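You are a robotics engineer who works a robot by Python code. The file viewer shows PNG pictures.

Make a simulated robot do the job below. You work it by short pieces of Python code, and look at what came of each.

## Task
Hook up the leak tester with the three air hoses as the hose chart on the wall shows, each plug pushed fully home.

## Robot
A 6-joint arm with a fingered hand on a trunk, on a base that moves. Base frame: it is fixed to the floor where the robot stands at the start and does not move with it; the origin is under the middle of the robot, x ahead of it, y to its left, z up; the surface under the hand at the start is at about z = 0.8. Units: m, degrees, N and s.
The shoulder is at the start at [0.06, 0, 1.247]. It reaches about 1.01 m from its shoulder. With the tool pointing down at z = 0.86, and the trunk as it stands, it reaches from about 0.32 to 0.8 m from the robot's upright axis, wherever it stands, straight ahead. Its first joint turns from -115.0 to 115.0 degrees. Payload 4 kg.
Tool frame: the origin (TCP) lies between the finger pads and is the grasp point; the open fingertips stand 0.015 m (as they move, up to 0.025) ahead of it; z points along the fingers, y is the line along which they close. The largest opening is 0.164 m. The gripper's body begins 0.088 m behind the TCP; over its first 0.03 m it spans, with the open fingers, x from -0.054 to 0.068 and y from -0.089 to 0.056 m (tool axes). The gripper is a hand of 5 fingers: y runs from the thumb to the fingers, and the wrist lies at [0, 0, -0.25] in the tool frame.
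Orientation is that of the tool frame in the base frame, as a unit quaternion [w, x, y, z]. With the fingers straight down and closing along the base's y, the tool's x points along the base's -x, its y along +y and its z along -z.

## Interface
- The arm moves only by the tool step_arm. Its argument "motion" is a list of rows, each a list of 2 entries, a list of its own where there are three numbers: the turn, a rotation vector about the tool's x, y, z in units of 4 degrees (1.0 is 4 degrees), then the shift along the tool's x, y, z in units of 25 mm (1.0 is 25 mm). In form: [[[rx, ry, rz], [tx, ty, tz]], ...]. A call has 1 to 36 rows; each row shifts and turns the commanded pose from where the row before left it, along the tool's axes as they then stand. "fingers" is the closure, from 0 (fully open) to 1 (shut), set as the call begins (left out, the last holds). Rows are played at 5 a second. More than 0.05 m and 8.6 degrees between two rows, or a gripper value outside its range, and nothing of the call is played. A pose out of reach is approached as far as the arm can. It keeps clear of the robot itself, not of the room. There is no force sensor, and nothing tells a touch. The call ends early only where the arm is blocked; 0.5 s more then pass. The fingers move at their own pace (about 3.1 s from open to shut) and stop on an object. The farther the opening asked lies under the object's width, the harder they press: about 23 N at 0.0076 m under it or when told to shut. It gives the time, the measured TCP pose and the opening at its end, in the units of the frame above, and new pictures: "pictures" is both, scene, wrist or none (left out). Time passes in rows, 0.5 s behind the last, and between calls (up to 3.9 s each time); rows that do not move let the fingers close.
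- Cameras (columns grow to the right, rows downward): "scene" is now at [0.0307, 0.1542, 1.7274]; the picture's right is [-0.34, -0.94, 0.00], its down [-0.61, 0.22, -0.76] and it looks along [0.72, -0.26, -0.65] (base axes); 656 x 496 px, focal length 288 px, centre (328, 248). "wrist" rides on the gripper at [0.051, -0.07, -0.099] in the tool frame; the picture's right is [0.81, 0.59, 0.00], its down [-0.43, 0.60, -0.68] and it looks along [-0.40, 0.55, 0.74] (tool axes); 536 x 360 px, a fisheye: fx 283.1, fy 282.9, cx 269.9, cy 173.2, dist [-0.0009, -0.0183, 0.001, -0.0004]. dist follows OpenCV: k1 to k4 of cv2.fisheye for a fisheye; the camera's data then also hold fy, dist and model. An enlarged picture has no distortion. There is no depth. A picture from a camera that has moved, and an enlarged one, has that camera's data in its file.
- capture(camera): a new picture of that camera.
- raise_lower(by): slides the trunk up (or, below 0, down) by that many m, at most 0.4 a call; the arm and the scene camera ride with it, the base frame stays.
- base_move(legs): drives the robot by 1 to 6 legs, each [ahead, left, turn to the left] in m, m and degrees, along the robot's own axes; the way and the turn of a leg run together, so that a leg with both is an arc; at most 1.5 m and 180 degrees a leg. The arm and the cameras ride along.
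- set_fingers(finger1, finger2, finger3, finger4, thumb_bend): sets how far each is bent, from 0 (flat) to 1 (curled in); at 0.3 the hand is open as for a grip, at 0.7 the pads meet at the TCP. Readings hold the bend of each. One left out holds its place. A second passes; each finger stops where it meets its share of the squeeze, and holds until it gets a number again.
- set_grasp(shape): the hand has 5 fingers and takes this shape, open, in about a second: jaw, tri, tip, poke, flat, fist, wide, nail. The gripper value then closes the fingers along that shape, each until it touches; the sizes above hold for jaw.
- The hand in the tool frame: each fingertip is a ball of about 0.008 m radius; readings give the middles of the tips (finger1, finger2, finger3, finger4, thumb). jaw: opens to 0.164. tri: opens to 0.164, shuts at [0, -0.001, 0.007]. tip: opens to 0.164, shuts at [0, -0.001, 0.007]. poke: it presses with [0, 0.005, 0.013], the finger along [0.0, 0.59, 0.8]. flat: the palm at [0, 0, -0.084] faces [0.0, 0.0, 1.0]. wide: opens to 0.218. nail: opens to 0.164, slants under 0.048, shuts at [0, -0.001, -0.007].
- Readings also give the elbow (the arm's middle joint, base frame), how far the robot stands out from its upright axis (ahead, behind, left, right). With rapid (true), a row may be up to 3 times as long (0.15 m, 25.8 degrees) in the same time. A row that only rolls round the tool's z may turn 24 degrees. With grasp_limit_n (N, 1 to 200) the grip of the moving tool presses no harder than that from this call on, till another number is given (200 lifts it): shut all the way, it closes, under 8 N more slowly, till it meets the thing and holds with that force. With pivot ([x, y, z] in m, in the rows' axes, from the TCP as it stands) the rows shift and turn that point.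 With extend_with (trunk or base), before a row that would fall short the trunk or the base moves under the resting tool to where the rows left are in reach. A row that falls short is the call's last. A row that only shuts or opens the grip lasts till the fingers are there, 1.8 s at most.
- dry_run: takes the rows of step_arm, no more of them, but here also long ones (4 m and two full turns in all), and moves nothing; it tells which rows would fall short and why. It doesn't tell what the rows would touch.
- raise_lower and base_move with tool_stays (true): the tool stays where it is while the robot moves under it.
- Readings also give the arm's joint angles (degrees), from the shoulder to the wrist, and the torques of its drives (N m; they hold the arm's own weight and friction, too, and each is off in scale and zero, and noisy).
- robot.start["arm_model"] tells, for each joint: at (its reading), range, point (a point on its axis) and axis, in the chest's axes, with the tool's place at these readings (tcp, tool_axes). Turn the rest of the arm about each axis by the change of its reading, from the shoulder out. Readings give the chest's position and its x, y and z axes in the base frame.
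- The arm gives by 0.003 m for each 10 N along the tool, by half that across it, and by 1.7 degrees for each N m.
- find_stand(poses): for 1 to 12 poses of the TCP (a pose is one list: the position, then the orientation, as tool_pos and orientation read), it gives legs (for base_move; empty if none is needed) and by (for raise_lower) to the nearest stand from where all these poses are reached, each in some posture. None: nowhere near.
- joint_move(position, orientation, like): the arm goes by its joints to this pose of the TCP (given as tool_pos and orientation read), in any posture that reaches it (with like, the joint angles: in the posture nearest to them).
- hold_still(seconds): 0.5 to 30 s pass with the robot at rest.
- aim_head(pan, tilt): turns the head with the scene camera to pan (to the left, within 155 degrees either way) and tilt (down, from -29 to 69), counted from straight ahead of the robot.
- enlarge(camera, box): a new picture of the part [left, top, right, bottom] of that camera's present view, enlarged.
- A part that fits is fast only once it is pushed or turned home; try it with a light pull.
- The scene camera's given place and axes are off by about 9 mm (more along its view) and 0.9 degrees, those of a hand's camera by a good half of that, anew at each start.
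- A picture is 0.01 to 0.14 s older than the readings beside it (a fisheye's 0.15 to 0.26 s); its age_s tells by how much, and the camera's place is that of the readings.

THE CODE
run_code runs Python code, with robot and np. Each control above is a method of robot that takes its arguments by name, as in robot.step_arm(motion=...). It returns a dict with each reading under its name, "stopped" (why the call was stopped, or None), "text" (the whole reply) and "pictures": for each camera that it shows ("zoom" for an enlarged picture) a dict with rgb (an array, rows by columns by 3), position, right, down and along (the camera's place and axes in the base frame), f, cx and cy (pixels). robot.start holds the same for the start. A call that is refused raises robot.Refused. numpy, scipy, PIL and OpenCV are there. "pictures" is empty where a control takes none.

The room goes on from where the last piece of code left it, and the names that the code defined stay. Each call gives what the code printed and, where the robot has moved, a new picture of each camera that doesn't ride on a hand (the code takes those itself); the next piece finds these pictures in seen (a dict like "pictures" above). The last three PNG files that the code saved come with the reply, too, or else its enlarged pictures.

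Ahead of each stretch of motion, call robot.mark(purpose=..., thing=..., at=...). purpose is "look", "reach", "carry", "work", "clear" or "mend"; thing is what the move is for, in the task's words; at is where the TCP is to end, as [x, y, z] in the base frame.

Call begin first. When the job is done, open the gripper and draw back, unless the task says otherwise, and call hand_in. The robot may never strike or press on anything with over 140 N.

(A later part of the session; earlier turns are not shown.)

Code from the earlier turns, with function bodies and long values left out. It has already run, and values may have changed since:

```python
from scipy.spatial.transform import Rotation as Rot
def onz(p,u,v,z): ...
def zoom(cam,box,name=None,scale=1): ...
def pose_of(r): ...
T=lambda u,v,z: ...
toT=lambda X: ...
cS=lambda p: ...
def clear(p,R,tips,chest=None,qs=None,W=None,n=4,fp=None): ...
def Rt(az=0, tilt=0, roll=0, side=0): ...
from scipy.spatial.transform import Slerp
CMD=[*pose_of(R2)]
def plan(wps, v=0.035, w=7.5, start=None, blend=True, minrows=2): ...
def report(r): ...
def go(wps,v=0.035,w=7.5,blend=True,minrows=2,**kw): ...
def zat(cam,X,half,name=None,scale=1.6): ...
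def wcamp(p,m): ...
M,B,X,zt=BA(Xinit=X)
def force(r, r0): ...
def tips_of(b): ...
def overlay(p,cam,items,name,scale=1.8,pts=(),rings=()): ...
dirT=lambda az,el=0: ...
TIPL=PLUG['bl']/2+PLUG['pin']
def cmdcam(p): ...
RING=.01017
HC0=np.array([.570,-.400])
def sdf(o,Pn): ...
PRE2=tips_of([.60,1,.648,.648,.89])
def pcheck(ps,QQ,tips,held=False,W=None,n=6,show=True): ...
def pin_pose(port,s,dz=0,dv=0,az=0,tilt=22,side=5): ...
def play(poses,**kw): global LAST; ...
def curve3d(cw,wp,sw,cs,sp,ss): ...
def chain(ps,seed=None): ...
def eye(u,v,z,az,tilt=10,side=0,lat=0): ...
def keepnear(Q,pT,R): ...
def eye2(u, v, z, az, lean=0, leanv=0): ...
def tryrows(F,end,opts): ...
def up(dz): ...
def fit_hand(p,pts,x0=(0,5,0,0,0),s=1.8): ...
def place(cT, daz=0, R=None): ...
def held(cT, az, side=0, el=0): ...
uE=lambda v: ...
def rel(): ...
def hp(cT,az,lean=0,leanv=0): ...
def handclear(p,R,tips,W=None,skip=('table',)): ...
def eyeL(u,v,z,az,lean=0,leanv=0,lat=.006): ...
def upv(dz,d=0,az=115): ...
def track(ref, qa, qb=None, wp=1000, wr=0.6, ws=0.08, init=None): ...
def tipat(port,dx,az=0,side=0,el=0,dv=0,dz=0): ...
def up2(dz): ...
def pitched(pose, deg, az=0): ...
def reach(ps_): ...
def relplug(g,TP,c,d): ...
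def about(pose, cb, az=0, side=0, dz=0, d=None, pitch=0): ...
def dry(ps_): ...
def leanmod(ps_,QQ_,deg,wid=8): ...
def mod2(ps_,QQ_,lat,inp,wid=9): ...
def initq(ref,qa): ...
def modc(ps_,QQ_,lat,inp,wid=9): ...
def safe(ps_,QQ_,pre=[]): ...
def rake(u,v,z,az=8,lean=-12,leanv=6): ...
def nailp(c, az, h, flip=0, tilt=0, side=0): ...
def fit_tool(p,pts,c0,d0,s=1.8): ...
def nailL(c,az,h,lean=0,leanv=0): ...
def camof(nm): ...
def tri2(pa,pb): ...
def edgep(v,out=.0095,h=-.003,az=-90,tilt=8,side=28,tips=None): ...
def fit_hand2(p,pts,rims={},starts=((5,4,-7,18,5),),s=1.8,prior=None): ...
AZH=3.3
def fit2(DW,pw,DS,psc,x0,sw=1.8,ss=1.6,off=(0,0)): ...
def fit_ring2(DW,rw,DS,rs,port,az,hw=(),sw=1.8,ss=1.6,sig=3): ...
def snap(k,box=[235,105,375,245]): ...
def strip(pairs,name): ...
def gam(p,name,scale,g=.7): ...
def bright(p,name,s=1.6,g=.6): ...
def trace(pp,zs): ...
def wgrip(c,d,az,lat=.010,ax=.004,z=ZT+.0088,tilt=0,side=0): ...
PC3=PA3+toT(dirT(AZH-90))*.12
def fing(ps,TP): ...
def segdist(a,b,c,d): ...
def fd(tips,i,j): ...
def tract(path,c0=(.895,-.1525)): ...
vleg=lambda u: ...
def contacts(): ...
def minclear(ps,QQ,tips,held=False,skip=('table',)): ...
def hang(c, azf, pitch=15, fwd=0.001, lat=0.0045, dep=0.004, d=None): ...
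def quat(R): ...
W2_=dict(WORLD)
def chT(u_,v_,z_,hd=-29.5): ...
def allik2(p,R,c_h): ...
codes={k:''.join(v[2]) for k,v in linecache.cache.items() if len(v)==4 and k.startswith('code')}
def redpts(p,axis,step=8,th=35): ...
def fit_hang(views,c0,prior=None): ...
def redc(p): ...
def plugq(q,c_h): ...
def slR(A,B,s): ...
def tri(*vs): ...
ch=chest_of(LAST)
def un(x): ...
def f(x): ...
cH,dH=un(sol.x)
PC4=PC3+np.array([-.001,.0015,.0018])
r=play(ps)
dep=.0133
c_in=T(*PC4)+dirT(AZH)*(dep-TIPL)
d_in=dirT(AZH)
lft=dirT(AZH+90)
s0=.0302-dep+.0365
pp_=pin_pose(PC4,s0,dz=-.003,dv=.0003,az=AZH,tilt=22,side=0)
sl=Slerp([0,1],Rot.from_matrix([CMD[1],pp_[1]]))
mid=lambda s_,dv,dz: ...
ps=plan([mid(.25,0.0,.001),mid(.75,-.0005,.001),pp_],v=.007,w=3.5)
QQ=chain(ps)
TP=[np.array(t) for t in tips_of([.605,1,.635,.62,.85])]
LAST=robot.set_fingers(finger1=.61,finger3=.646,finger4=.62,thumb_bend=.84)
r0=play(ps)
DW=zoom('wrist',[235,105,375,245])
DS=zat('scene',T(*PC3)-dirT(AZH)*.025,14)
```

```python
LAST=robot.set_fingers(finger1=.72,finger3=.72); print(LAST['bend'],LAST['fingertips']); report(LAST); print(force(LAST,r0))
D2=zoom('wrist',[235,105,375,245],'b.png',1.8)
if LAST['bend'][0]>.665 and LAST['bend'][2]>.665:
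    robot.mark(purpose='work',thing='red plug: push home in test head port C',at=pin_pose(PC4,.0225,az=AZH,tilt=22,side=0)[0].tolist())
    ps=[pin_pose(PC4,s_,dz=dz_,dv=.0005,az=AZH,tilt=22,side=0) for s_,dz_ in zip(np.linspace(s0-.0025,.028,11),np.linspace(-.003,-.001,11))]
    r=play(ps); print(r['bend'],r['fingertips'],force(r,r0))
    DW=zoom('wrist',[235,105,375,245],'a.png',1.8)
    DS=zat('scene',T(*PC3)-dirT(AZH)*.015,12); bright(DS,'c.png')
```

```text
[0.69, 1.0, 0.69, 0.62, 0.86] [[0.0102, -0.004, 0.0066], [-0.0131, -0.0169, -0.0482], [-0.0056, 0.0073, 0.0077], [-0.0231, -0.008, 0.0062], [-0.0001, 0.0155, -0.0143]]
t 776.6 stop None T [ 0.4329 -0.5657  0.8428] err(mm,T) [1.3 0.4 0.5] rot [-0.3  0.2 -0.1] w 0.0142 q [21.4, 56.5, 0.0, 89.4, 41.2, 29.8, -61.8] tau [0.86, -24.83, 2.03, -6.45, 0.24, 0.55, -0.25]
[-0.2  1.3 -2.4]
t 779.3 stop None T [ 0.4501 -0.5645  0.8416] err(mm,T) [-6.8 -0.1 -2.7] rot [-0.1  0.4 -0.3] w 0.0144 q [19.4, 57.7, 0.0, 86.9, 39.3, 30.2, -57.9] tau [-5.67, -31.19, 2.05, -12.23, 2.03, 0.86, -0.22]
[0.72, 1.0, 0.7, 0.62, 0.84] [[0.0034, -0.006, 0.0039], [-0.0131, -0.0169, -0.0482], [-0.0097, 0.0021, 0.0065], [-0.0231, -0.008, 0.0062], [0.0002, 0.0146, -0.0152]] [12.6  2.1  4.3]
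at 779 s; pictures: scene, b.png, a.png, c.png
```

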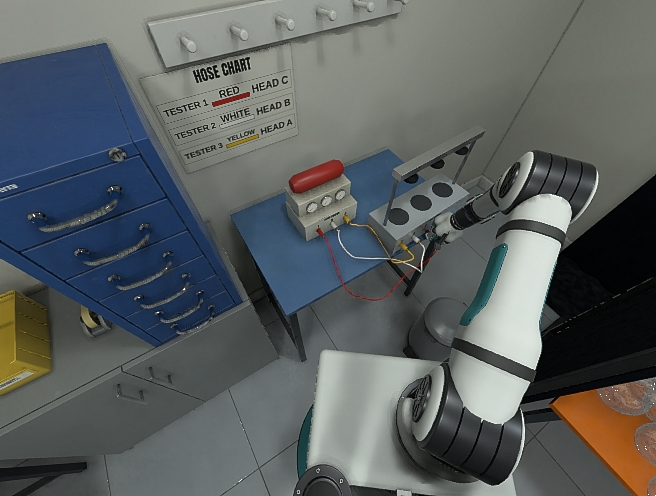

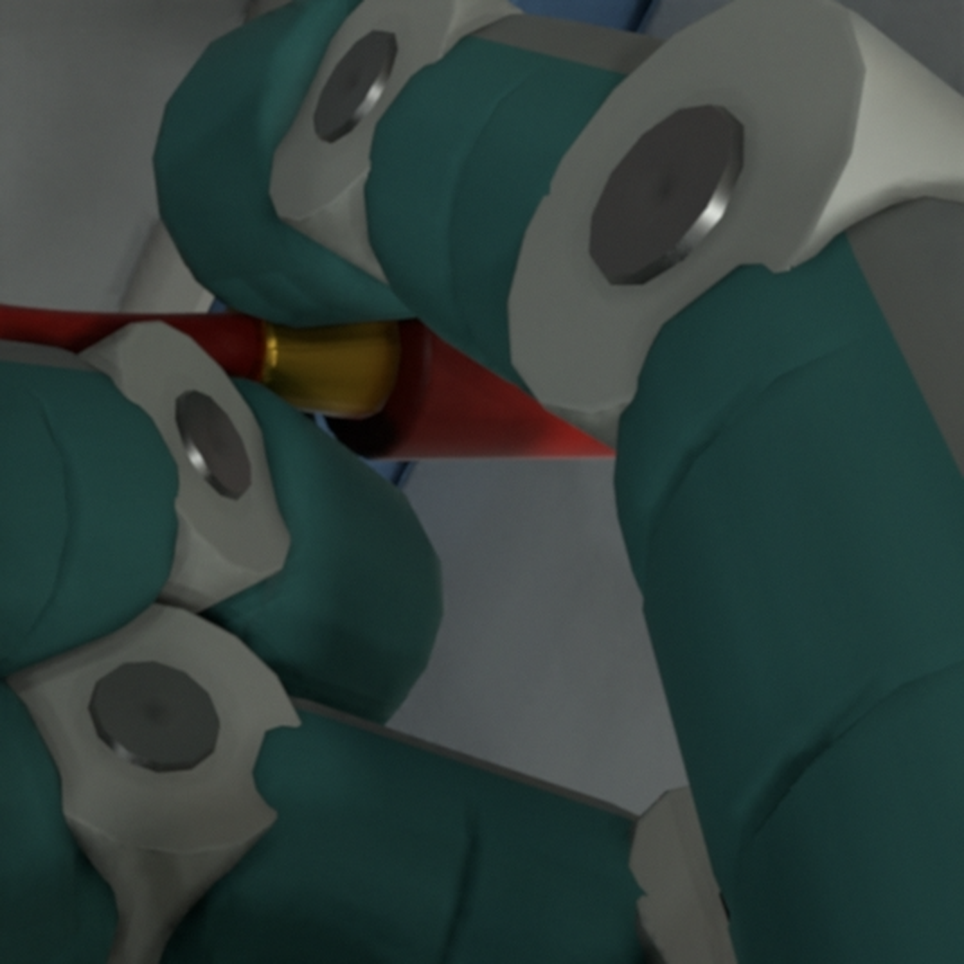

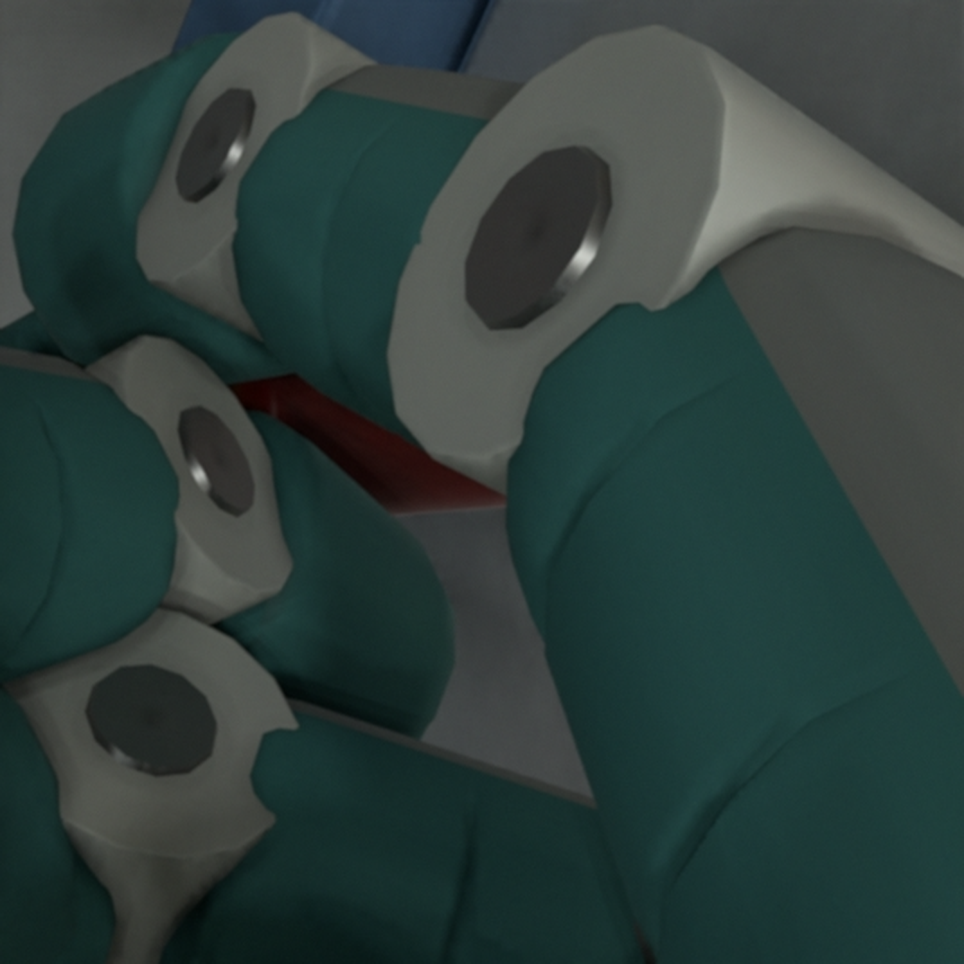

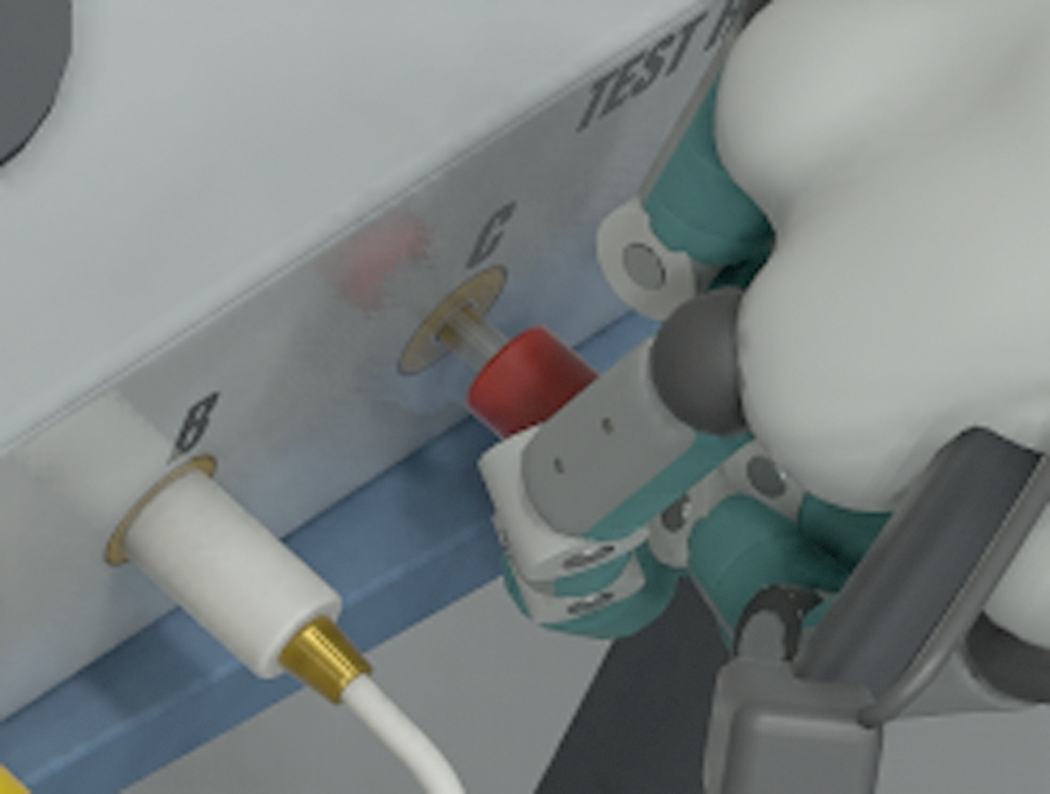

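```python
def tiprel():
    p_,R_=pose_of(LAST); print([[round(float(v_)*1000,1) for v_ in ((t_:=p_+R_@np.array(LAST['fingertips'][i])-T(*PC4))@d_in,t_@lft,t_[2])] for i in(0,2)])
tiprel()
g=pin_pose(PC4,.0145,dz=0,dv=.0005,az=AZH,tilt=22,side=0)
r=go([g],v=.0022); print(r['bend'],r['fingertips'],force(r,r0)); tiprel()
DW=zoom('wrist',[235,105,375,245],'a.png',1.8)
DS=zat('scene',T(*PC3)-dirT(AZH)*.015,12); bright(DS,'c.png')
```

```text
Traceback (most recent call last):
  File "code496", line 2
SyntaxError: assignment expression cannot be used in a comprehension iterable expression
at 779 s; pictures: none, as the robot has not moved
```

```python
def tiprel():
    p_,R_=pose_of(LAST); o=[]
    for i in(0,2):
        t_=p_+R_@np.array(LAST['fingertips'][i])-T(*PC4); o.append((np.array([t_@d_in,t_@lft,t_[2]])*1000).round(1).tolist())
    print(o)
tiprel()
g=pin_pose(PC4,.0145,dz=0,dv=.0005,az=AZH,tilt=22,side=0)
r=go([g],v=.0022); print(r['bend'],r['fingertips'],force(r,r0)); tiprel()
DW=zoom('wrist',[235,105,375,245],'a.png',1.8)
DS=zat('scene',T(*PC3)-dirT(AZH)*.015,12); bright(DS,'c.png')
```

```text
[[-42.3, 7.1, -3.5], [-42.5, -8.3, -6.4]]
t 781.2 stop None T [ 0.4609 -0.5642  0.8416] err(mm,T) [-9.5 -0.6 -3.7] rot [-0.   0.6 -0.2] w 0.0172 q [18.5, 58.4, 0.0, 85.3, 38.2, 30.6, -55.7] tau [-8.67, -33.28, 2.02, -14.43, 3.0, 0.99, -0.25]
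[0.72, 1.0, 0.72, 0.61, 0.86] [[0.0014, -0.0116, 0.0023], [-0.0124, -0.0169, -0.0462], [-0.0121, -0.0031, 0.0033], [-0.0247, -0.0076, 0.0074], [0.0, 0.0137, -0.0165]] [18.6  3.   6.4]
[[-37.3, 8.4, -4.1], [-38.0, -7.5, -5.4]]
at 781 s; pictures: scene, a.png, c.png
```

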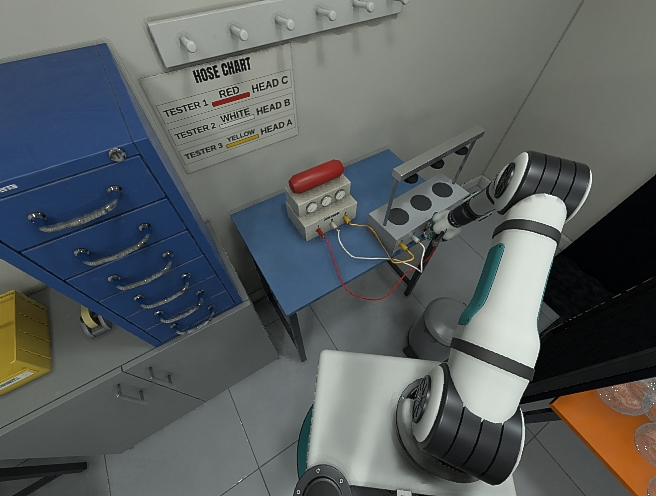

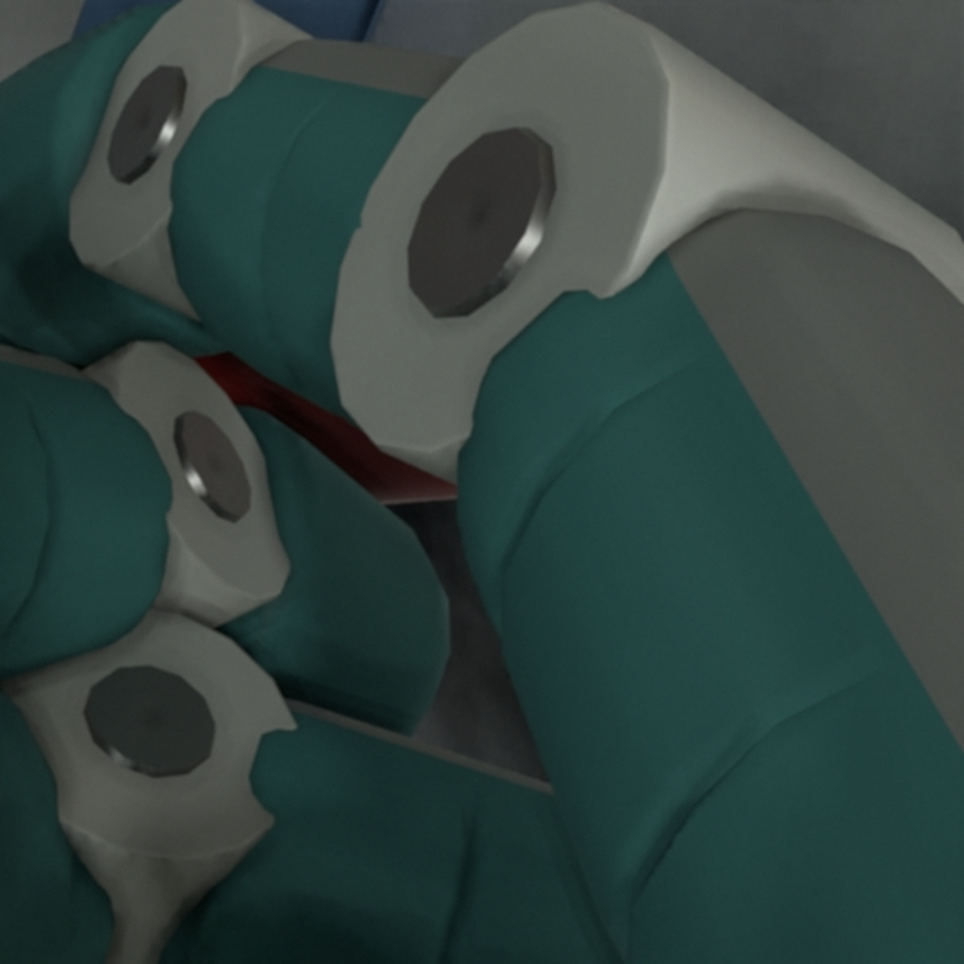

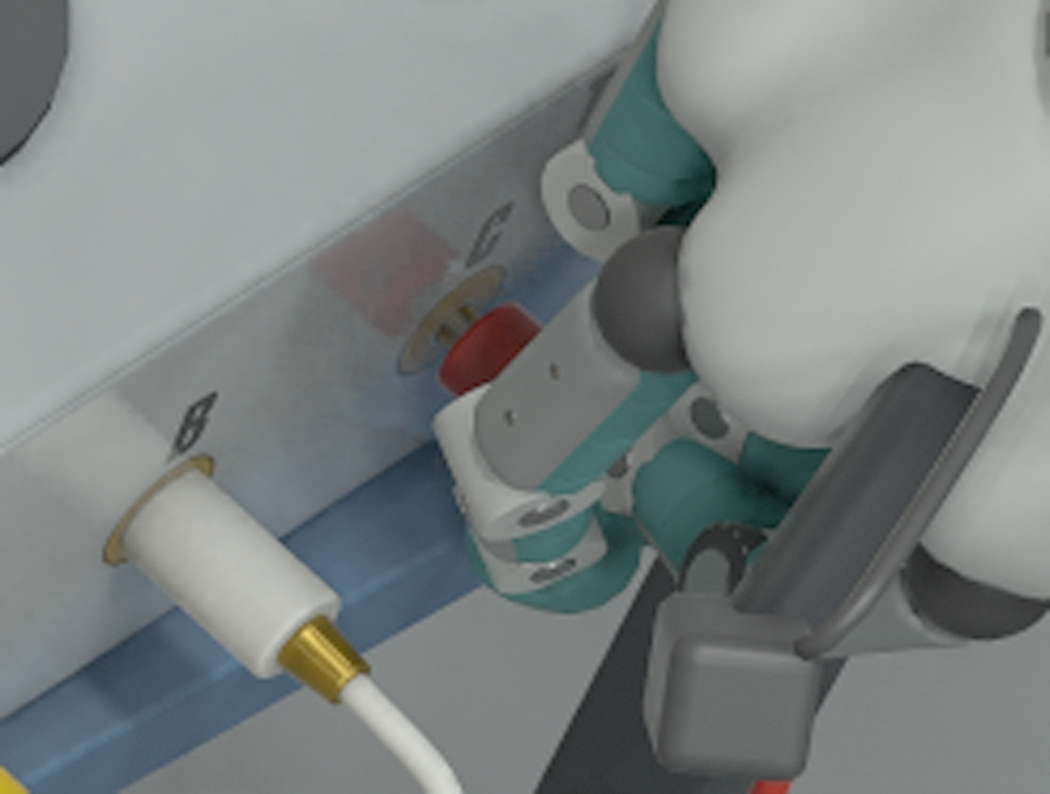

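```python
g=pin_pose(PC4,.0075,dz=.002,dv=.0005,az=AZH,tilt=22,side=0)
print(clear(*pin_pose(PC4,.0175,dz=-.002,az=AZH,tilt=22,side=0),[np.array(t) for t in LAST['fingertips']],ch,np.array(LAST['joint angles']),n=4)[2])
r=go([g],v=.002); print(r['bend'],r['fingertips'],force(r,r0)); tiprel()
DW=zoom('wrist',[235,105,375,245],'a.png',1.8)
DS=zat('scene',T(*PC3)-dirT(AZH)*.015,12); bright(DS,'c.png')
```

```text
[('f2/head', 5), ('f5/head', 14), ('f1/head', 21), ('f1/plugB', 22)]
t 782.9 stop None T [ 0.4695 -0.5621  0.8423] err(mm,T) [-7.9  1.1 -5. ] rot [-0.   0.6 -0.1] w 0.0192 q [17.9, 58.6, 0.0, 84.6, 37.7, 30.9, -54.6] tau [-9.24, -35.25, 2.04, -15.18, 3.27, 0.85, -0.36]
[0.72, 1.0, 0.72, 0.6, 0.86] [[-0.0002, -0.013, 0.0024], [-0.0123, -0.0173, -0.0484], [-0.014, -0.0042, 0.0031], [-0.0274, -0.009, 0.0087], [0.0004, 0.0153, -0.0164]] [19.5  3.1  8.6]
[[-30.6, 9.5, -4.3], [-31.3, -6.8, -5.3]]
at 783 s; pictures: scene, a.png, c.png
```

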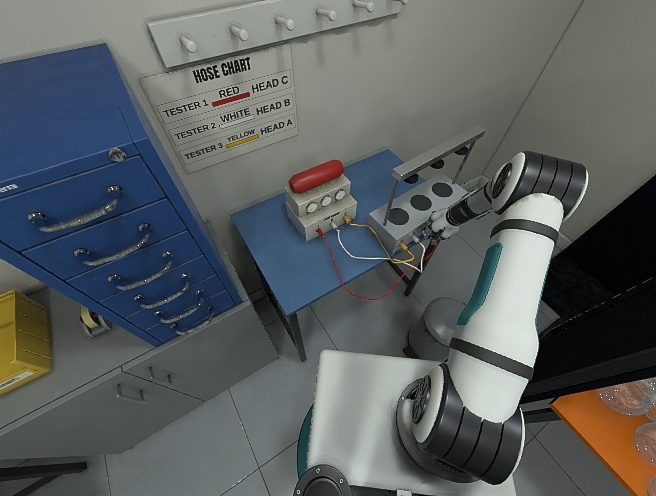

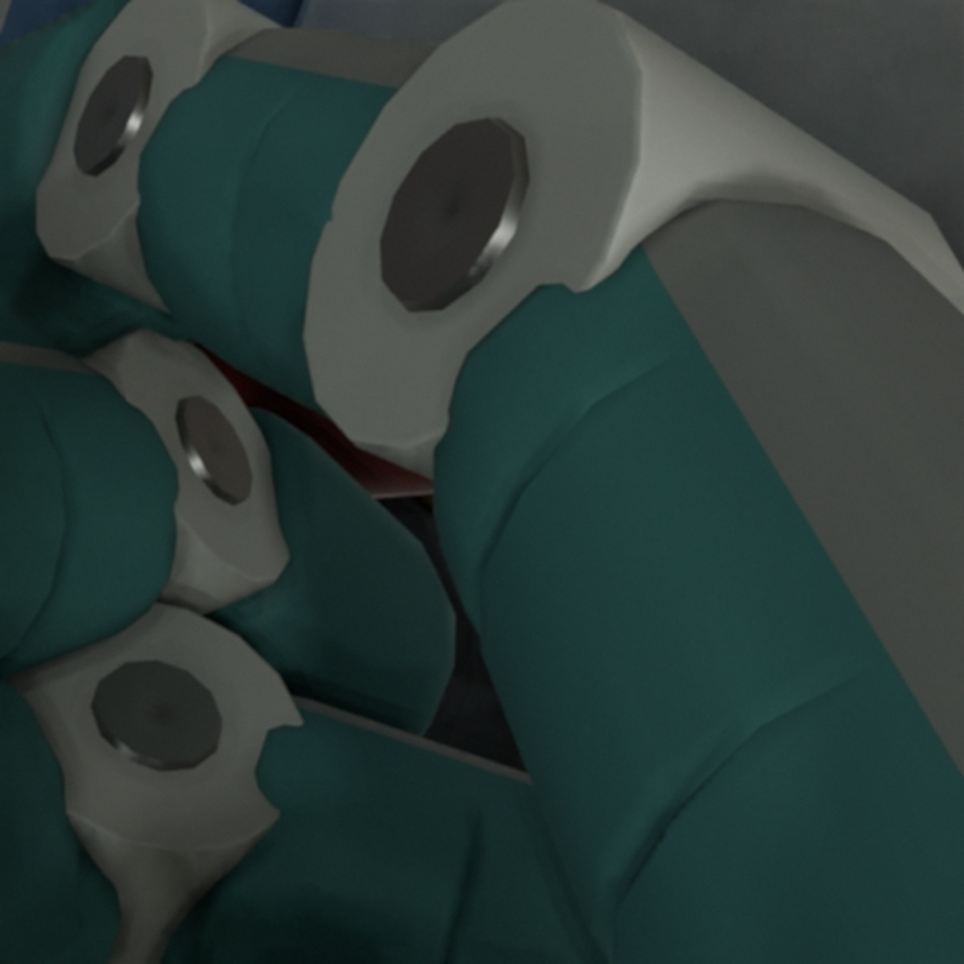

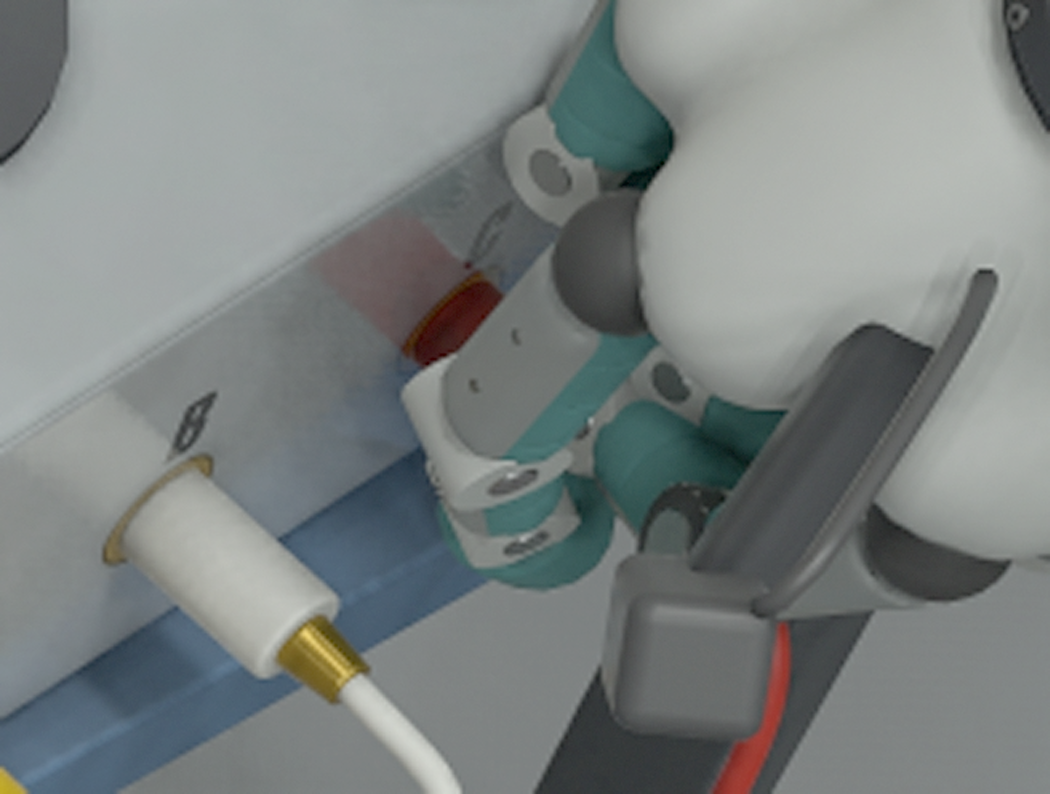

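```python
g=pin_pose(PC4,.0055,dz=.002,dv=.0003,az=AZH,tilt=22,side=0)
r=go([g],v=.002); print(force(r,r0)); tiprel()
DS=zat('scene',T(*PC3)-dirT(AZH)*.015,12); bright(DS,'a.png')
g=pin_pose(PC4,.040,dz=-.003,dv=.0003,az=AZH,tilt=22,side=0)
robot.mark(purpose='work',thing='light pull on red plug in test head port C',at=g[0].tolist())
r=go([g],v=.007); print(r['bend'],r['fingertips'],force(r,r0)); tiprel()
DS=zat('scene',T(*PC3)-dirT(AZH)*.015,12); bright(DS,'b.png')
DW=zoom('wrist',[235,105,375,245],'c.png',1.8)
```

```text
t 783.8 stop None T [ 0.4701 -0.5638  0.8431] err(mm,T) [-9.3 -0.5 -4.2] rot [ 0.3  0.5 -0. ] w 0.0178 q [17.8, 58.7, 0.0, 84.4, 37.9, 31.0, -54.6] tau [-11.03, -36.6, 2.07, -16.47, 3.61, 0.58, -0.31]
[23.3  2.4  8.6]
[[-30.4, 7.7, -4.4], [-31.3, -9.6, -4.2]]
t 785.7 stop None T [ 0.4451 -0.5655  0.8403] err(mm,T) [ 0.2 -0.3 -2. ] rot [-0.2  0.2 -0.3] w 0.0121 q [20.1, 57.3, 0.0, 87.9, 40.5, 29.9, -59.8] tau [0.97, -26.5, 2.1, -6.82, 0.17, 0.91, -0.23]
[0.72, 1.0, 0.68, 0.62, 0.88] [[0.0025, -0.0059, 0.0041], [-0.0125, -0.0174, -0.047], [-0.0039, 0.0102, 0.0082], [-0.0234, -0.0083, 0.0059], [0.0003, 0.0147, -0.0137]] [-1.7  2.6  1.6]
[[-47.6, 5.5, -5.2], [-37.6, -9.2, -5.5]]
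at 786 s; pictures: scene, a.png, b.png, c.png
```

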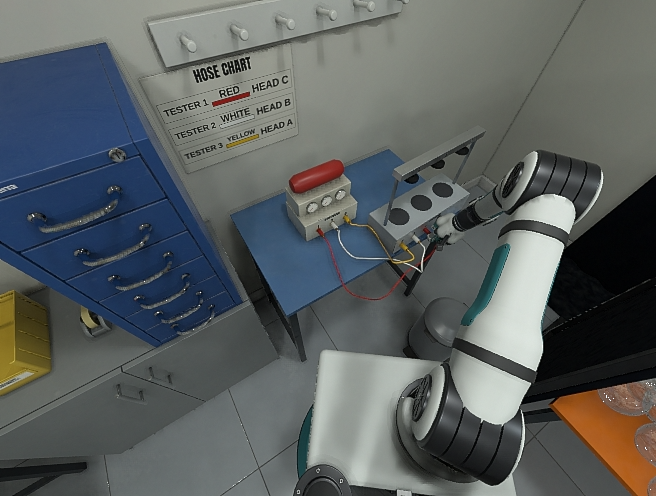

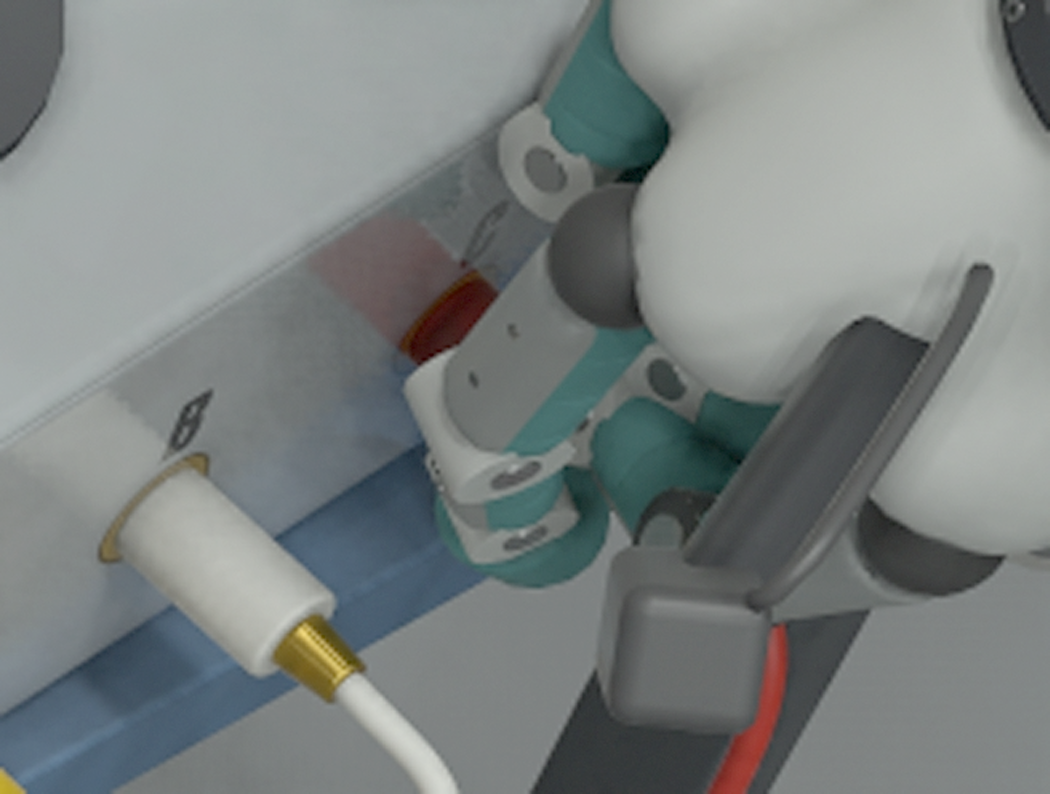

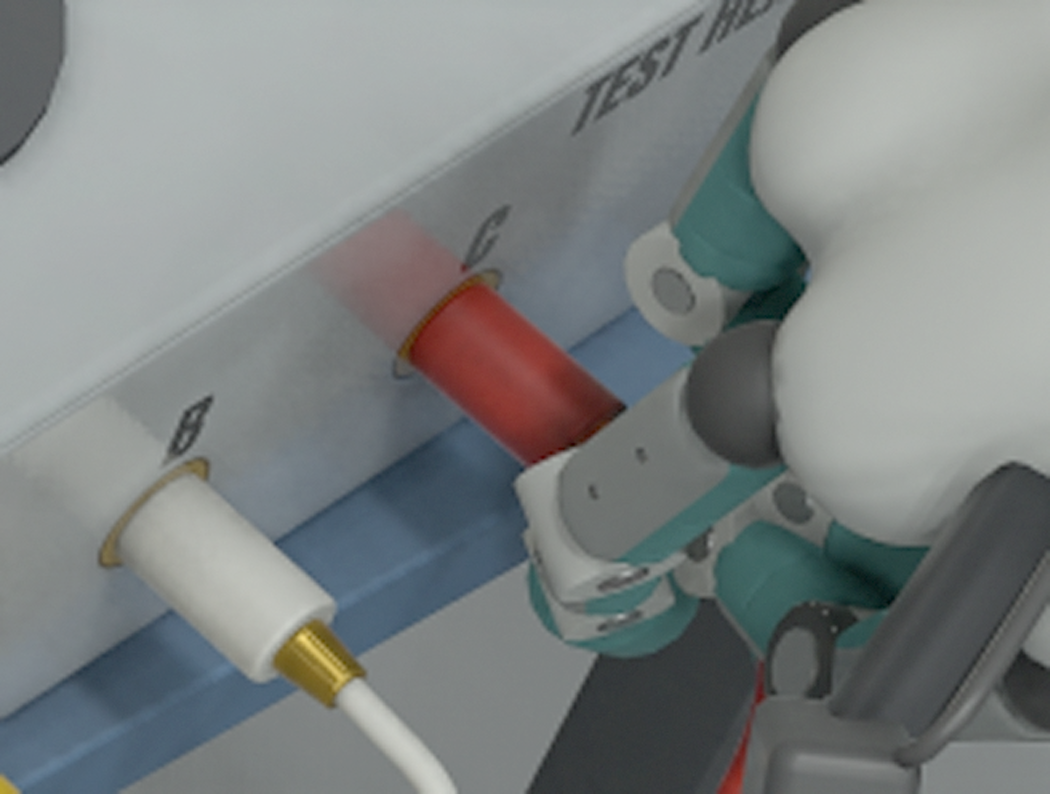

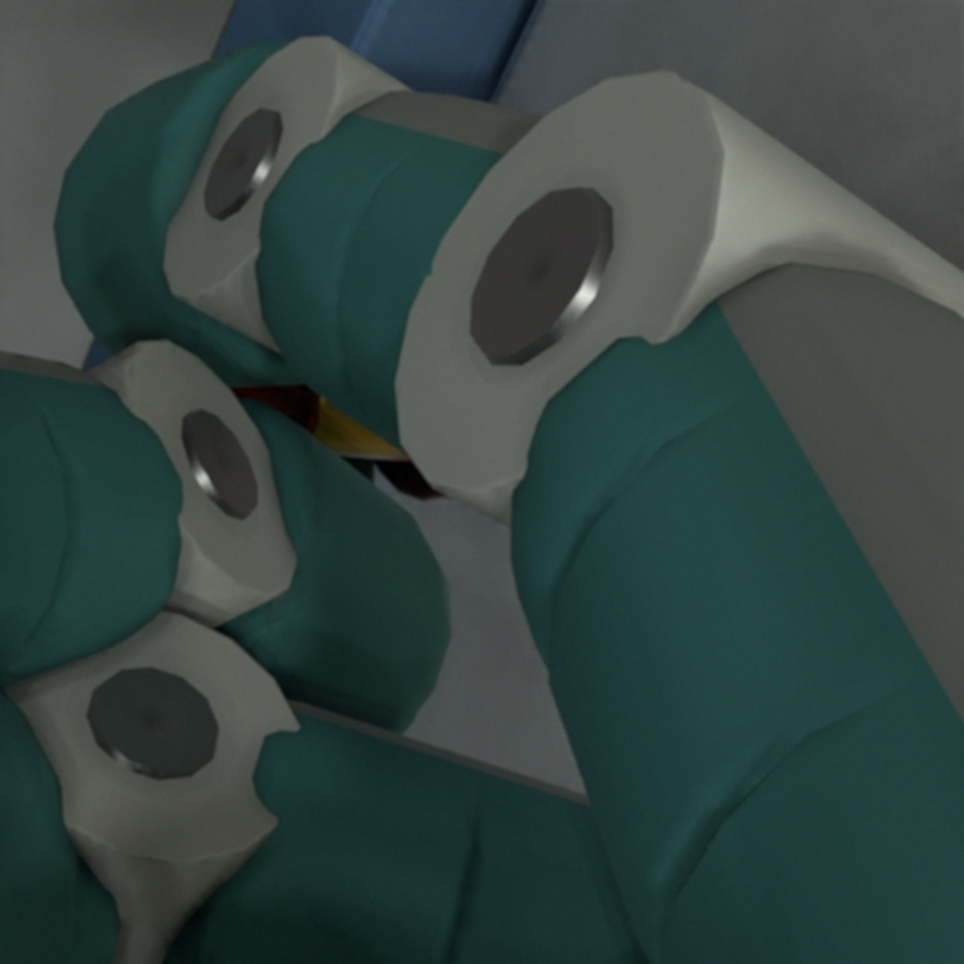

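```python
ZH=zat('scene',T(.55,-.36,.82),42); gam(ZH,'b.png',1.8,.75)
ks=[k for k in sorted(codes,key=lambda s:int(s[4:])) if "'fist'" in codes[k]]; print(ks)
i0=int(ks[-1][4:])
for k in range(i0-1,i0+5): print('---',k); print(codes.get('code%d'%k,'')[:1400])
print(HC0)
```

```text
[]
Traceback (most recent call last):
  File "code500", line 3, in <module>
    i0=int(ks[-1][4:])
           ~~^^^^
IndexError: list index out of range
at 786 s; pictures: b.png
```

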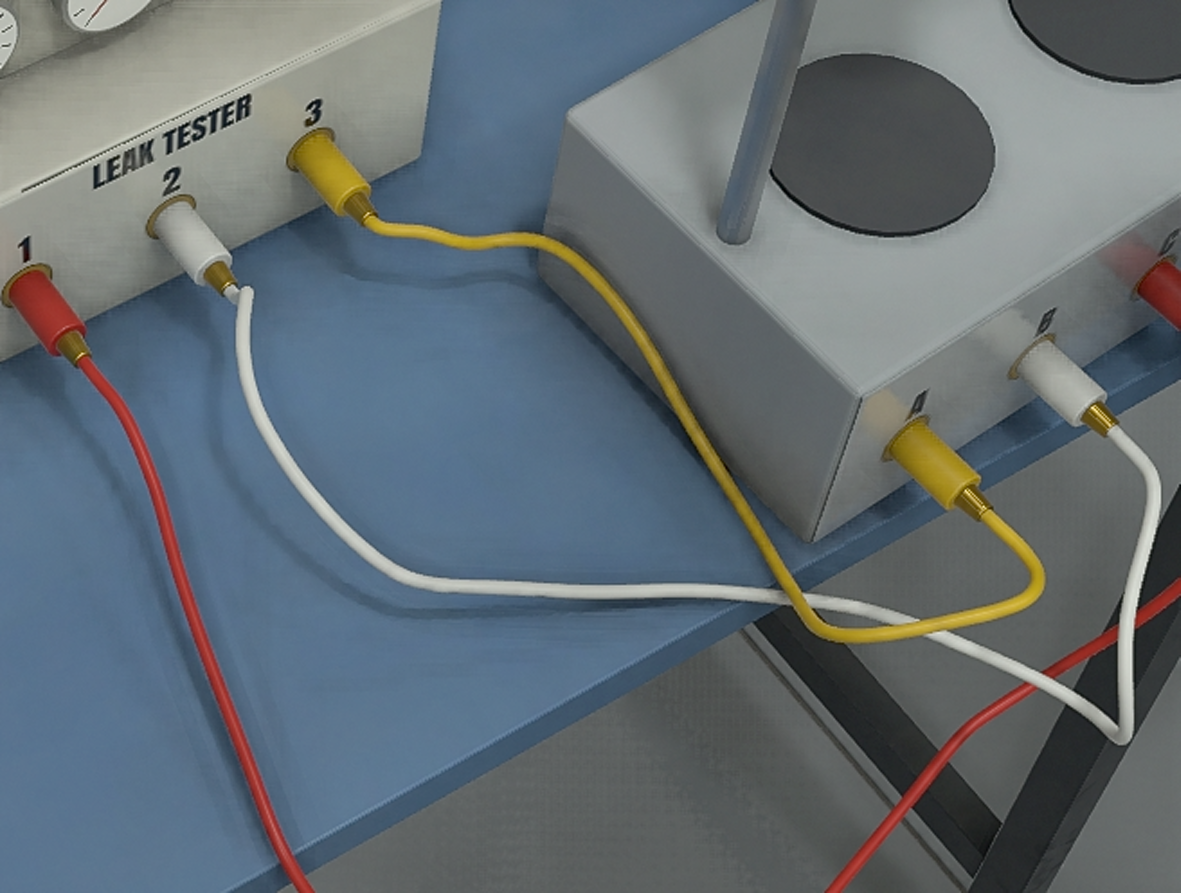

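```python
cz=cS(ZH)
def poly3(px,zs): 
    P_=np.array([toT(onz(cz,(a+.5)/1.8-.5,(b+.5)/1.8-.5,z_)) for (a,b),z_ in zip(px,zs)]); print(P_.round(3).tolist()); return np.linalg.norm(np.diff(P_,axis=0),axis=1).sum()
print('yellow',poly3([(370,220),(400,230),(470,242),(530,240),(570,255),(620,305),(660,370),(700,440),(750,520),(790,585),(825,632),(880,635),(950,622),(1020,603),(1038,580),(1020,545),(985,512)],[.8385,.836,.83,.826,.823,.818,.814,.811,.808,.808,.81,.815,.823,.832,.836,.838,.8387]))
print('white',poly3([(230,290),(246,292),(243,350),(265,430),(320,510),(410,578),(520,590),(700,592),(850,607),(1000,662),(1122,738),(1128,630),(1153,500),(1140,455),(1110,428)],[.8385,.838,.835,.83,.825,.818,.81,.803,.802,.793,.785,.80,.83,.838,.8387]))
for nm,px,z_ in(('BL top',(569,112),.889),('FL top',(861,397),.889),('FL bottom',(812,541),.80),('BL bottom',(539,272),.80),('post',(736,230),.889)):
    print(nm,toT(onz(cz,px[0]/1.8,px[1]/1.8,z_)).round(4))
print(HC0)
ks=[k for k in sorted(codes,key=lambda s:int(s[4:])) if "test head" in codes[k] and 'mark' in codes[k]]; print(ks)
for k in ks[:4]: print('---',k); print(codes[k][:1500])
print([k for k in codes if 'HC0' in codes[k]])
```

```text
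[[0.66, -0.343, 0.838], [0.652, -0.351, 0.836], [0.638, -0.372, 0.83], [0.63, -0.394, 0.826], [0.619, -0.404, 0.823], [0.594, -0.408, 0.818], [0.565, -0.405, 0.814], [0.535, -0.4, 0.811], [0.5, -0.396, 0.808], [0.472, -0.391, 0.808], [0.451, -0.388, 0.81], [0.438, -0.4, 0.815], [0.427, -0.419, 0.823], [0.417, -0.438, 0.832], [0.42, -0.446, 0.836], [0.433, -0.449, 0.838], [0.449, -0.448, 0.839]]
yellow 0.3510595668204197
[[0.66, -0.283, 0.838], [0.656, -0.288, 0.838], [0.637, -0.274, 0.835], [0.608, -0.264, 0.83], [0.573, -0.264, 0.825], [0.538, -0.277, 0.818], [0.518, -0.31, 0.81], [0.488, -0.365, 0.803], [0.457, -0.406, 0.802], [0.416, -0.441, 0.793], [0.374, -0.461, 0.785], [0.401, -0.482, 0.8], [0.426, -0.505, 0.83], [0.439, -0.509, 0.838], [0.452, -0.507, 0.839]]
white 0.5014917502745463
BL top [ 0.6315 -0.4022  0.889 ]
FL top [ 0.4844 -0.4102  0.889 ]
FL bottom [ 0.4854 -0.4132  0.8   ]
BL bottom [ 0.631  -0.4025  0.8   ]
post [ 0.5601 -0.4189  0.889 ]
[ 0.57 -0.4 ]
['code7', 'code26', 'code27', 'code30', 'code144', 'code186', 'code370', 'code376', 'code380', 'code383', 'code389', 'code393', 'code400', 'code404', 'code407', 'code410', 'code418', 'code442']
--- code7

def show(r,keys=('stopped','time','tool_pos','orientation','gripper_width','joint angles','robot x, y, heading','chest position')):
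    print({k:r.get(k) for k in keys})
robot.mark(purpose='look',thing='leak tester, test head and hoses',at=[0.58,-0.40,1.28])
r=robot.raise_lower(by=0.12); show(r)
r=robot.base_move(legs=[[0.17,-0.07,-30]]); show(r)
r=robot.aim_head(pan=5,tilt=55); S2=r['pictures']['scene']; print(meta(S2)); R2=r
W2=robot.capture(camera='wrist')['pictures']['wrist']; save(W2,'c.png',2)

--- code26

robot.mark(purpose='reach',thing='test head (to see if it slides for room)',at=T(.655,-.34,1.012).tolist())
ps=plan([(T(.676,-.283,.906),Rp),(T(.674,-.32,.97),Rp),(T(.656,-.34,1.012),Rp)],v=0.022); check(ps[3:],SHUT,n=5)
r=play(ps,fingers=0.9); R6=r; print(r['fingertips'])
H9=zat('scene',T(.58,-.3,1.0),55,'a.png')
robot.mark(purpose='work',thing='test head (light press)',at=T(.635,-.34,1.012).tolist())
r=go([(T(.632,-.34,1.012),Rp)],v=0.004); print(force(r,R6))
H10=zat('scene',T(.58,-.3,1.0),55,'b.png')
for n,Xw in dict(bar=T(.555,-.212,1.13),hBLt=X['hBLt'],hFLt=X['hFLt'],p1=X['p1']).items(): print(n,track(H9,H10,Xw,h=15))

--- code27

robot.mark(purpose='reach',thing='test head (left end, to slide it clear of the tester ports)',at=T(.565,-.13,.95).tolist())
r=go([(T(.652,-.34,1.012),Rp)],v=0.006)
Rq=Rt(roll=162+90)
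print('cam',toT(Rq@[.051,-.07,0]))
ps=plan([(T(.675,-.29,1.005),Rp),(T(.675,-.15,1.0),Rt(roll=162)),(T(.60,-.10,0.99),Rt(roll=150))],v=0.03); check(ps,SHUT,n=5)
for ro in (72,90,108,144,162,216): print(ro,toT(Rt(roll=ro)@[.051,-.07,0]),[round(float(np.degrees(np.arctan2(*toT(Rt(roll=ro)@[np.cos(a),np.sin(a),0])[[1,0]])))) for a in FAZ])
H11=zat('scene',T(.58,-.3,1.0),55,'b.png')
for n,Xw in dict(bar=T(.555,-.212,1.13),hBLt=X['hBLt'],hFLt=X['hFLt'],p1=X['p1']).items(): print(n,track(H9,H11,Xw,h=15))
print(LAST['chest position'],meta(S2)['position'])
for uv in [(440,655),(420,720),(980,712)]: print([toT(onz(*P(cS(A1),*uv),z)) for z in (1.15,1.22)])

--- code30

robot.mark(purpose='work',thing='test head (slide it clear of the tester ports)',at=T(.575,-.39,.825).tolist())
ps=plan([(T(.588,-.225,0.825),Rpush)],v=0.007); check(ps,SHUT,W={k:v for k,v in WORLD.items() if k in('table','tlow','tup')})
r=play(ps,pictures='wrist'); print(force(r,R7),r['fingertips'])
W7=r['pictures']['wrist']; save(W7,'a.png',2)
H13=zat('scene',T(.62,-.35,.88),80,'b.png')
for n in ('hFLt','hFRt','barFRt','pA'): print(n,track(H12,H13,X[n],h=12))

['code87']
at 786 s; pictures: none, as the robot has not moved
```

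```python
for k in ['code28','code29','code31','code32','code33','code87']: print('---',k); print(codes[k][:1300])
print({k:toT(v).round(4).tolist() for k,v in X.items()})
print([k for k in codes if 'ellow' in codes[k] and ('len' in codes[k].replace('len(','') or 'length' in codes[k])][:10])
```

```text
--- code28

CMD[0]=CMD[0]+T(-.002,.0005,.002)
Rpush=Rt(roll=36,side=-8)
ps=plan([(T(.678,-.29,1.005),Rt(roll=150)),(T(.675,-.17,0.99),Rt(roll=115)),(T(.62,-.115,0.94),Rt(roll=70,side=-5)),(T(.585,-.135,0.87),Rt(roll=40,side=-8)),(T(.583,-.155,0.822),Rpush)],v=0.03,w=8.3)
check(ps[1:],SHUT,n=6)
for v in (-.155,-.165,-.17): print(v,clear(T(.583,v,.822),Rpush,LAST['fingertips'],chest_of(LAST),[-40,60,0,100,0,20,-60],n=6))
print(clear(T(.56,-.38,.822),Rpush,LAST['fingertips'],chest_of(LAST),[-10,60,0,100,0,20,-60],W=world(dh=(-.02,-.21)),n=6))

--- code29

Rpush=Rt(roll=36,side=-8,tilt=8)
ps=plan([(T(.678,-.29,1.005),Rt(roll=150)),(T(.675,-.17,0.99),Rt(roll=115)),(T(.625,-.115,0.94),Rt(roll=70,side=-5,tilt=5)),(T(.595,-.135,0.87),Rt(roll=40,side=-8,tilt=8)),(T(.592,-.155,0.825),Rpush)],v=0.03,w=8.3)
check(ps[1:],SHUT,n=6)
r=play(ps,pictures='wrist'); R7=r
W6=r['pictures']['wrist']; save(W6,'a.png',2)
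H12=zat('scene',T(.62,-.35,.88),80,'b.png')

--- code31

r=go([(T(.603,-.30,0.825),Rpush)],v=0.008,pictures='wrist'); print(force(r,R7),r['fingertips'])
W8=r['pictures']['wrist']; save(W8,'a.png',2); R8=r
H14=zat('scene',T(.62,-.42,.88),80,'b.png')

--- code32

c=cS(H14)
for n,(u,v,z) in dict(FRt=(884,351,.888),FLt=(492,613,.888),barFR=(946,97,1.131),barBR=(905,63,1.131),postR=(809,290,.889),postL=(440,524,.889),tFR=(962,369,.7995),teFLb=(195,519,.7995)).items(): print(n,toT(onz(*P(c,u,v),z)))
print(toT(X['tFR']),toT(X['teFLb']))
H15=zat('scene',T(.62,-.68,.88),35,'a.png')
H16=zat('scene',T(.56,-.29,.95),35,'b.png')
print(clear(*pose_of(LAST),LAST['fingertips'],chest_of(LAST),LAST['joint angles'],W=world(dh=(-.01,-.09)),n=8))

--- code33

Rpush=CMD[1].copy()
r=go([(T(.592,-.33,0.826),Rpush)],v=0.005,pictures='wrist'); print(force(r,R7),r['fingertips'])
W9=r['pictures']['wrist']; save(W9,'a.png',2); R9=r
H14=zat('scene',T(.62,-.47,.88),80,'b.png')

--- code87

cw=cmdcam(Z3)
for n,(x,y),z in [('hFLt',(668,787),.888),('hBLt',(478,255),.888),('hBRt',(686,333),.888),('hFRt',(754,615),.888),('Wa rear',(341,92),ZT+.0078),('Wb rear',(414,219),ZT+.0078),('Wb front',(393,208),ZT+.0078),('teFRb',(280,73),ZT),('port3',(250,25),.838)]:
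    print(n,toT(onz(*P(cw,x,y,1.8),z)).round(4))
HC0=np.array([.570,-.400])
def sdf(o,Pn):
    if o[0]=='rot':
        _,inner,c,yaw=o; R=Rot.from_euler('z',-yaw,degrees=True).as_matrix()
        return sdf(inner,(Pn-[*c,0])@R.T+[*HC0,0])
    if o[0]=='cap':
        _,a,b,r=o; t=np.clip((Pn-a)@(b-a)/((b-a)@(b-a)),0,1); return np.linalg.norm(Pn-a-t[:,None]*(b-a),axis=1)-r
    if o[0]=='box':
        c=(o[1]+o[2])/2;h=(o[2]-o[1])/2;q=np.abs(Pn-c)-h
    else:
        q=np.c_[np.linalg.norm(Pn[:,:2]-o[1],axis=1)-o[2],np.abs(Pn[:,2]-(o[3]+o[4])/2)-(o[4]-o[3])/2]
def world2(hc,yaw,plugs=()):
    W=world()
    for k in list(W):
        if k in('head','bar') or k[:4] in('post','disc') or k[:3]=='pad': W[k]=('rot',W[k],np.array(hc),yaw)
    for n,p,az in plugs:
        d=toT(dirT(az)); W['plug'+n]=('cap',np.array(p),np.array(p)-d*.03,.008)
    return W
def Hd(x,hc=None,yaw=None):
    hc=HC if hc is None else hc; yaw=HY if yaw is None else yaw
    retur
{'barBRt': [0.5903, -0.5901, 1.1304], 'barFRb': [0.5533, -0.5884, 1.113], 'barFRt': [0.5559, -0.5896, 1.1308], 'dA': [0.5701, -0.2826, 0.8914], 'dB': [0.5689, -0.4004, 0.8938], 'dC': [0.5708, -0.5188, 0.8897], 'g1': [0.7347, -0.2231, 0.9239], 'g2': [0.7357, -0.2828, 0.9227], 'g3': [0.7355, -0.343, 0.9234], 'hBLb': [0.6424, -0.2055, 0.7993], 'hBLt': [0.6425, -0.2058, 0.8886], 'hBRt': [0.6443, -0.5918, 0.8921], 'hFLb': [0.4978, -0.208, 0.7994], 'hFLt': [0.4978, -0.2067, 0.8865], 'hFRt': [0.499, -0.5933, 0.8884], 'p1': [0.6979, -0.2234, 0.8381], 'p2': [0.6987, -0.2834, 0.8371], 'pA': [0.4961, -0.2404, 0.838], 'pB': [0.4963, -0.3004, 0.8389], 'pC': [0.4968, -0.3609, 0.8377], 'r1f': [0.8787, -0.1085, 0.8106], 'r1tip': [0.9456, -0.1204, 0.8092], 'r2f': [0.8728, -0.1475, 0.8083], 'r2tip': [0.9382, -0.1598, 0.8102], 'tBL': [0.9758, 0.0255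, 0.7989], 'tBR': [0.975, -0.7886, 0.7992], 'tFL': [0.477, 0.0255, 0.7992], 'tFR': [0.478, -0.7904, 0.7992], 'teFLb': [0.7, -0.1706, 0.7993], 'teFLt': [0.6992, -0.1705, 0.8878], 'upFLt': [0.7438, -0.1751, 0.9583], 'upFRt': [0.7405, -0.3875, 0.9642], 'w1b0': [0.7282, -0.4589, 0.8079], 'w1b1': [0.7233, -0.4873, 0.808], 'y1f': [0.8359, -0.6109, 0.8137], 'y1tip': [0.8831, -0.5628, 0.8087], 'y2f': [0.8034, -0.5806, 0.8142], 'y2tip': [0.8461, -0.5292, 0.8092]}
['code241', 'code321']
at 786 s; pictures: none, as the robot has not moved
```

```python
CAMT=np.array([.056,-.077,-.107])
OP=[np.array(t) for t in tips_of([.60,1,.645,.62,.86])]; OP[1]=np.array(PRE2[1]); OP[4]=np.array([0,.0145,-.015])
def pushp(up_,vp,z=.968,tilt=75,roll=0,gap=0,az=0,zc=-.102):
    R=Rt(az=az,tilt=tilt,roll=roll); return (T(up_,vp,z)-dirT(az+90)*(.007+.054+gap)-R@np.array([0,0,zc]),R)
for roll in range(-180,180,36):
    R=Rt(tilt=75,roll=roll); cv=toT(R@(CAMT*[1,1,0])); 
    if cv[1]<-.06:
        for vp in(-.419,-.252):
            g=pushp(.559,vp,roll=roll); print(roll,cv.round(3),vp,[q_.round(0).tolist() for q_ in allik2(*g,ch)])
print(LAST['joint angles'],ch[0])
```

```text
-72 [ 0.014 -0.077  0.054] -0.419 [[9.0, 63.0, 0.0, 90.0, -57.0, -58.0, -139.0], [9.0, 63.0, 0.0, 90.0, 123.0, 58.0, 41.0]]
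-72 [ 0.014 -0.077  0.054] -0.252 [[-5.0, 56.0, 0.0, 111.0, -35.0, -64.0, -154.0], [-5.0, 56.0, 0.0, 111.0, 145.0, 64.0, 26.0]]
-36 [-0.    -0.095 -0.   ] -0.419 [[9.0, 63.0, 0.0, 90.0, -57.0, -58.0, -103.0], [9.0, 63.0, 0.0, 90.0, 123.0, 58.0, 77.0]]
-36 [-0.    -0.095 -0.   ] -0.252 [[-5.0, 56.0, 0.0, 111.0, -35.0, -64.0, -118.0], [-5.0, 56.0, 0.0, 111.0, 145.0, 64.0, 62.0]]
0 [-0.014 -0.077 -0.054] -0.419 [[9.0, 63.0, 0.0, 90.0, -57.0, -58.0, -67.0], [9.0, 63.0, 0.0, 90.0, 123.0, 58.0, 113.0]]
0 [-0.014 -0.077 -0.054] -0.252 [[-5.0, 56.0, 0.0, 111.0, -35.0, -64.0, -82.0], [-5.0, 56.0, 0.0, 111.0, 145.0, 64.0, 98.0]]
[20.1, 57.3, 0.0, 87.9, 40.5, 29.9, -59.8] [ 0.0017 -0.0394  1.2256]
at 786 s; pictures: none, as the robot has not moved
```

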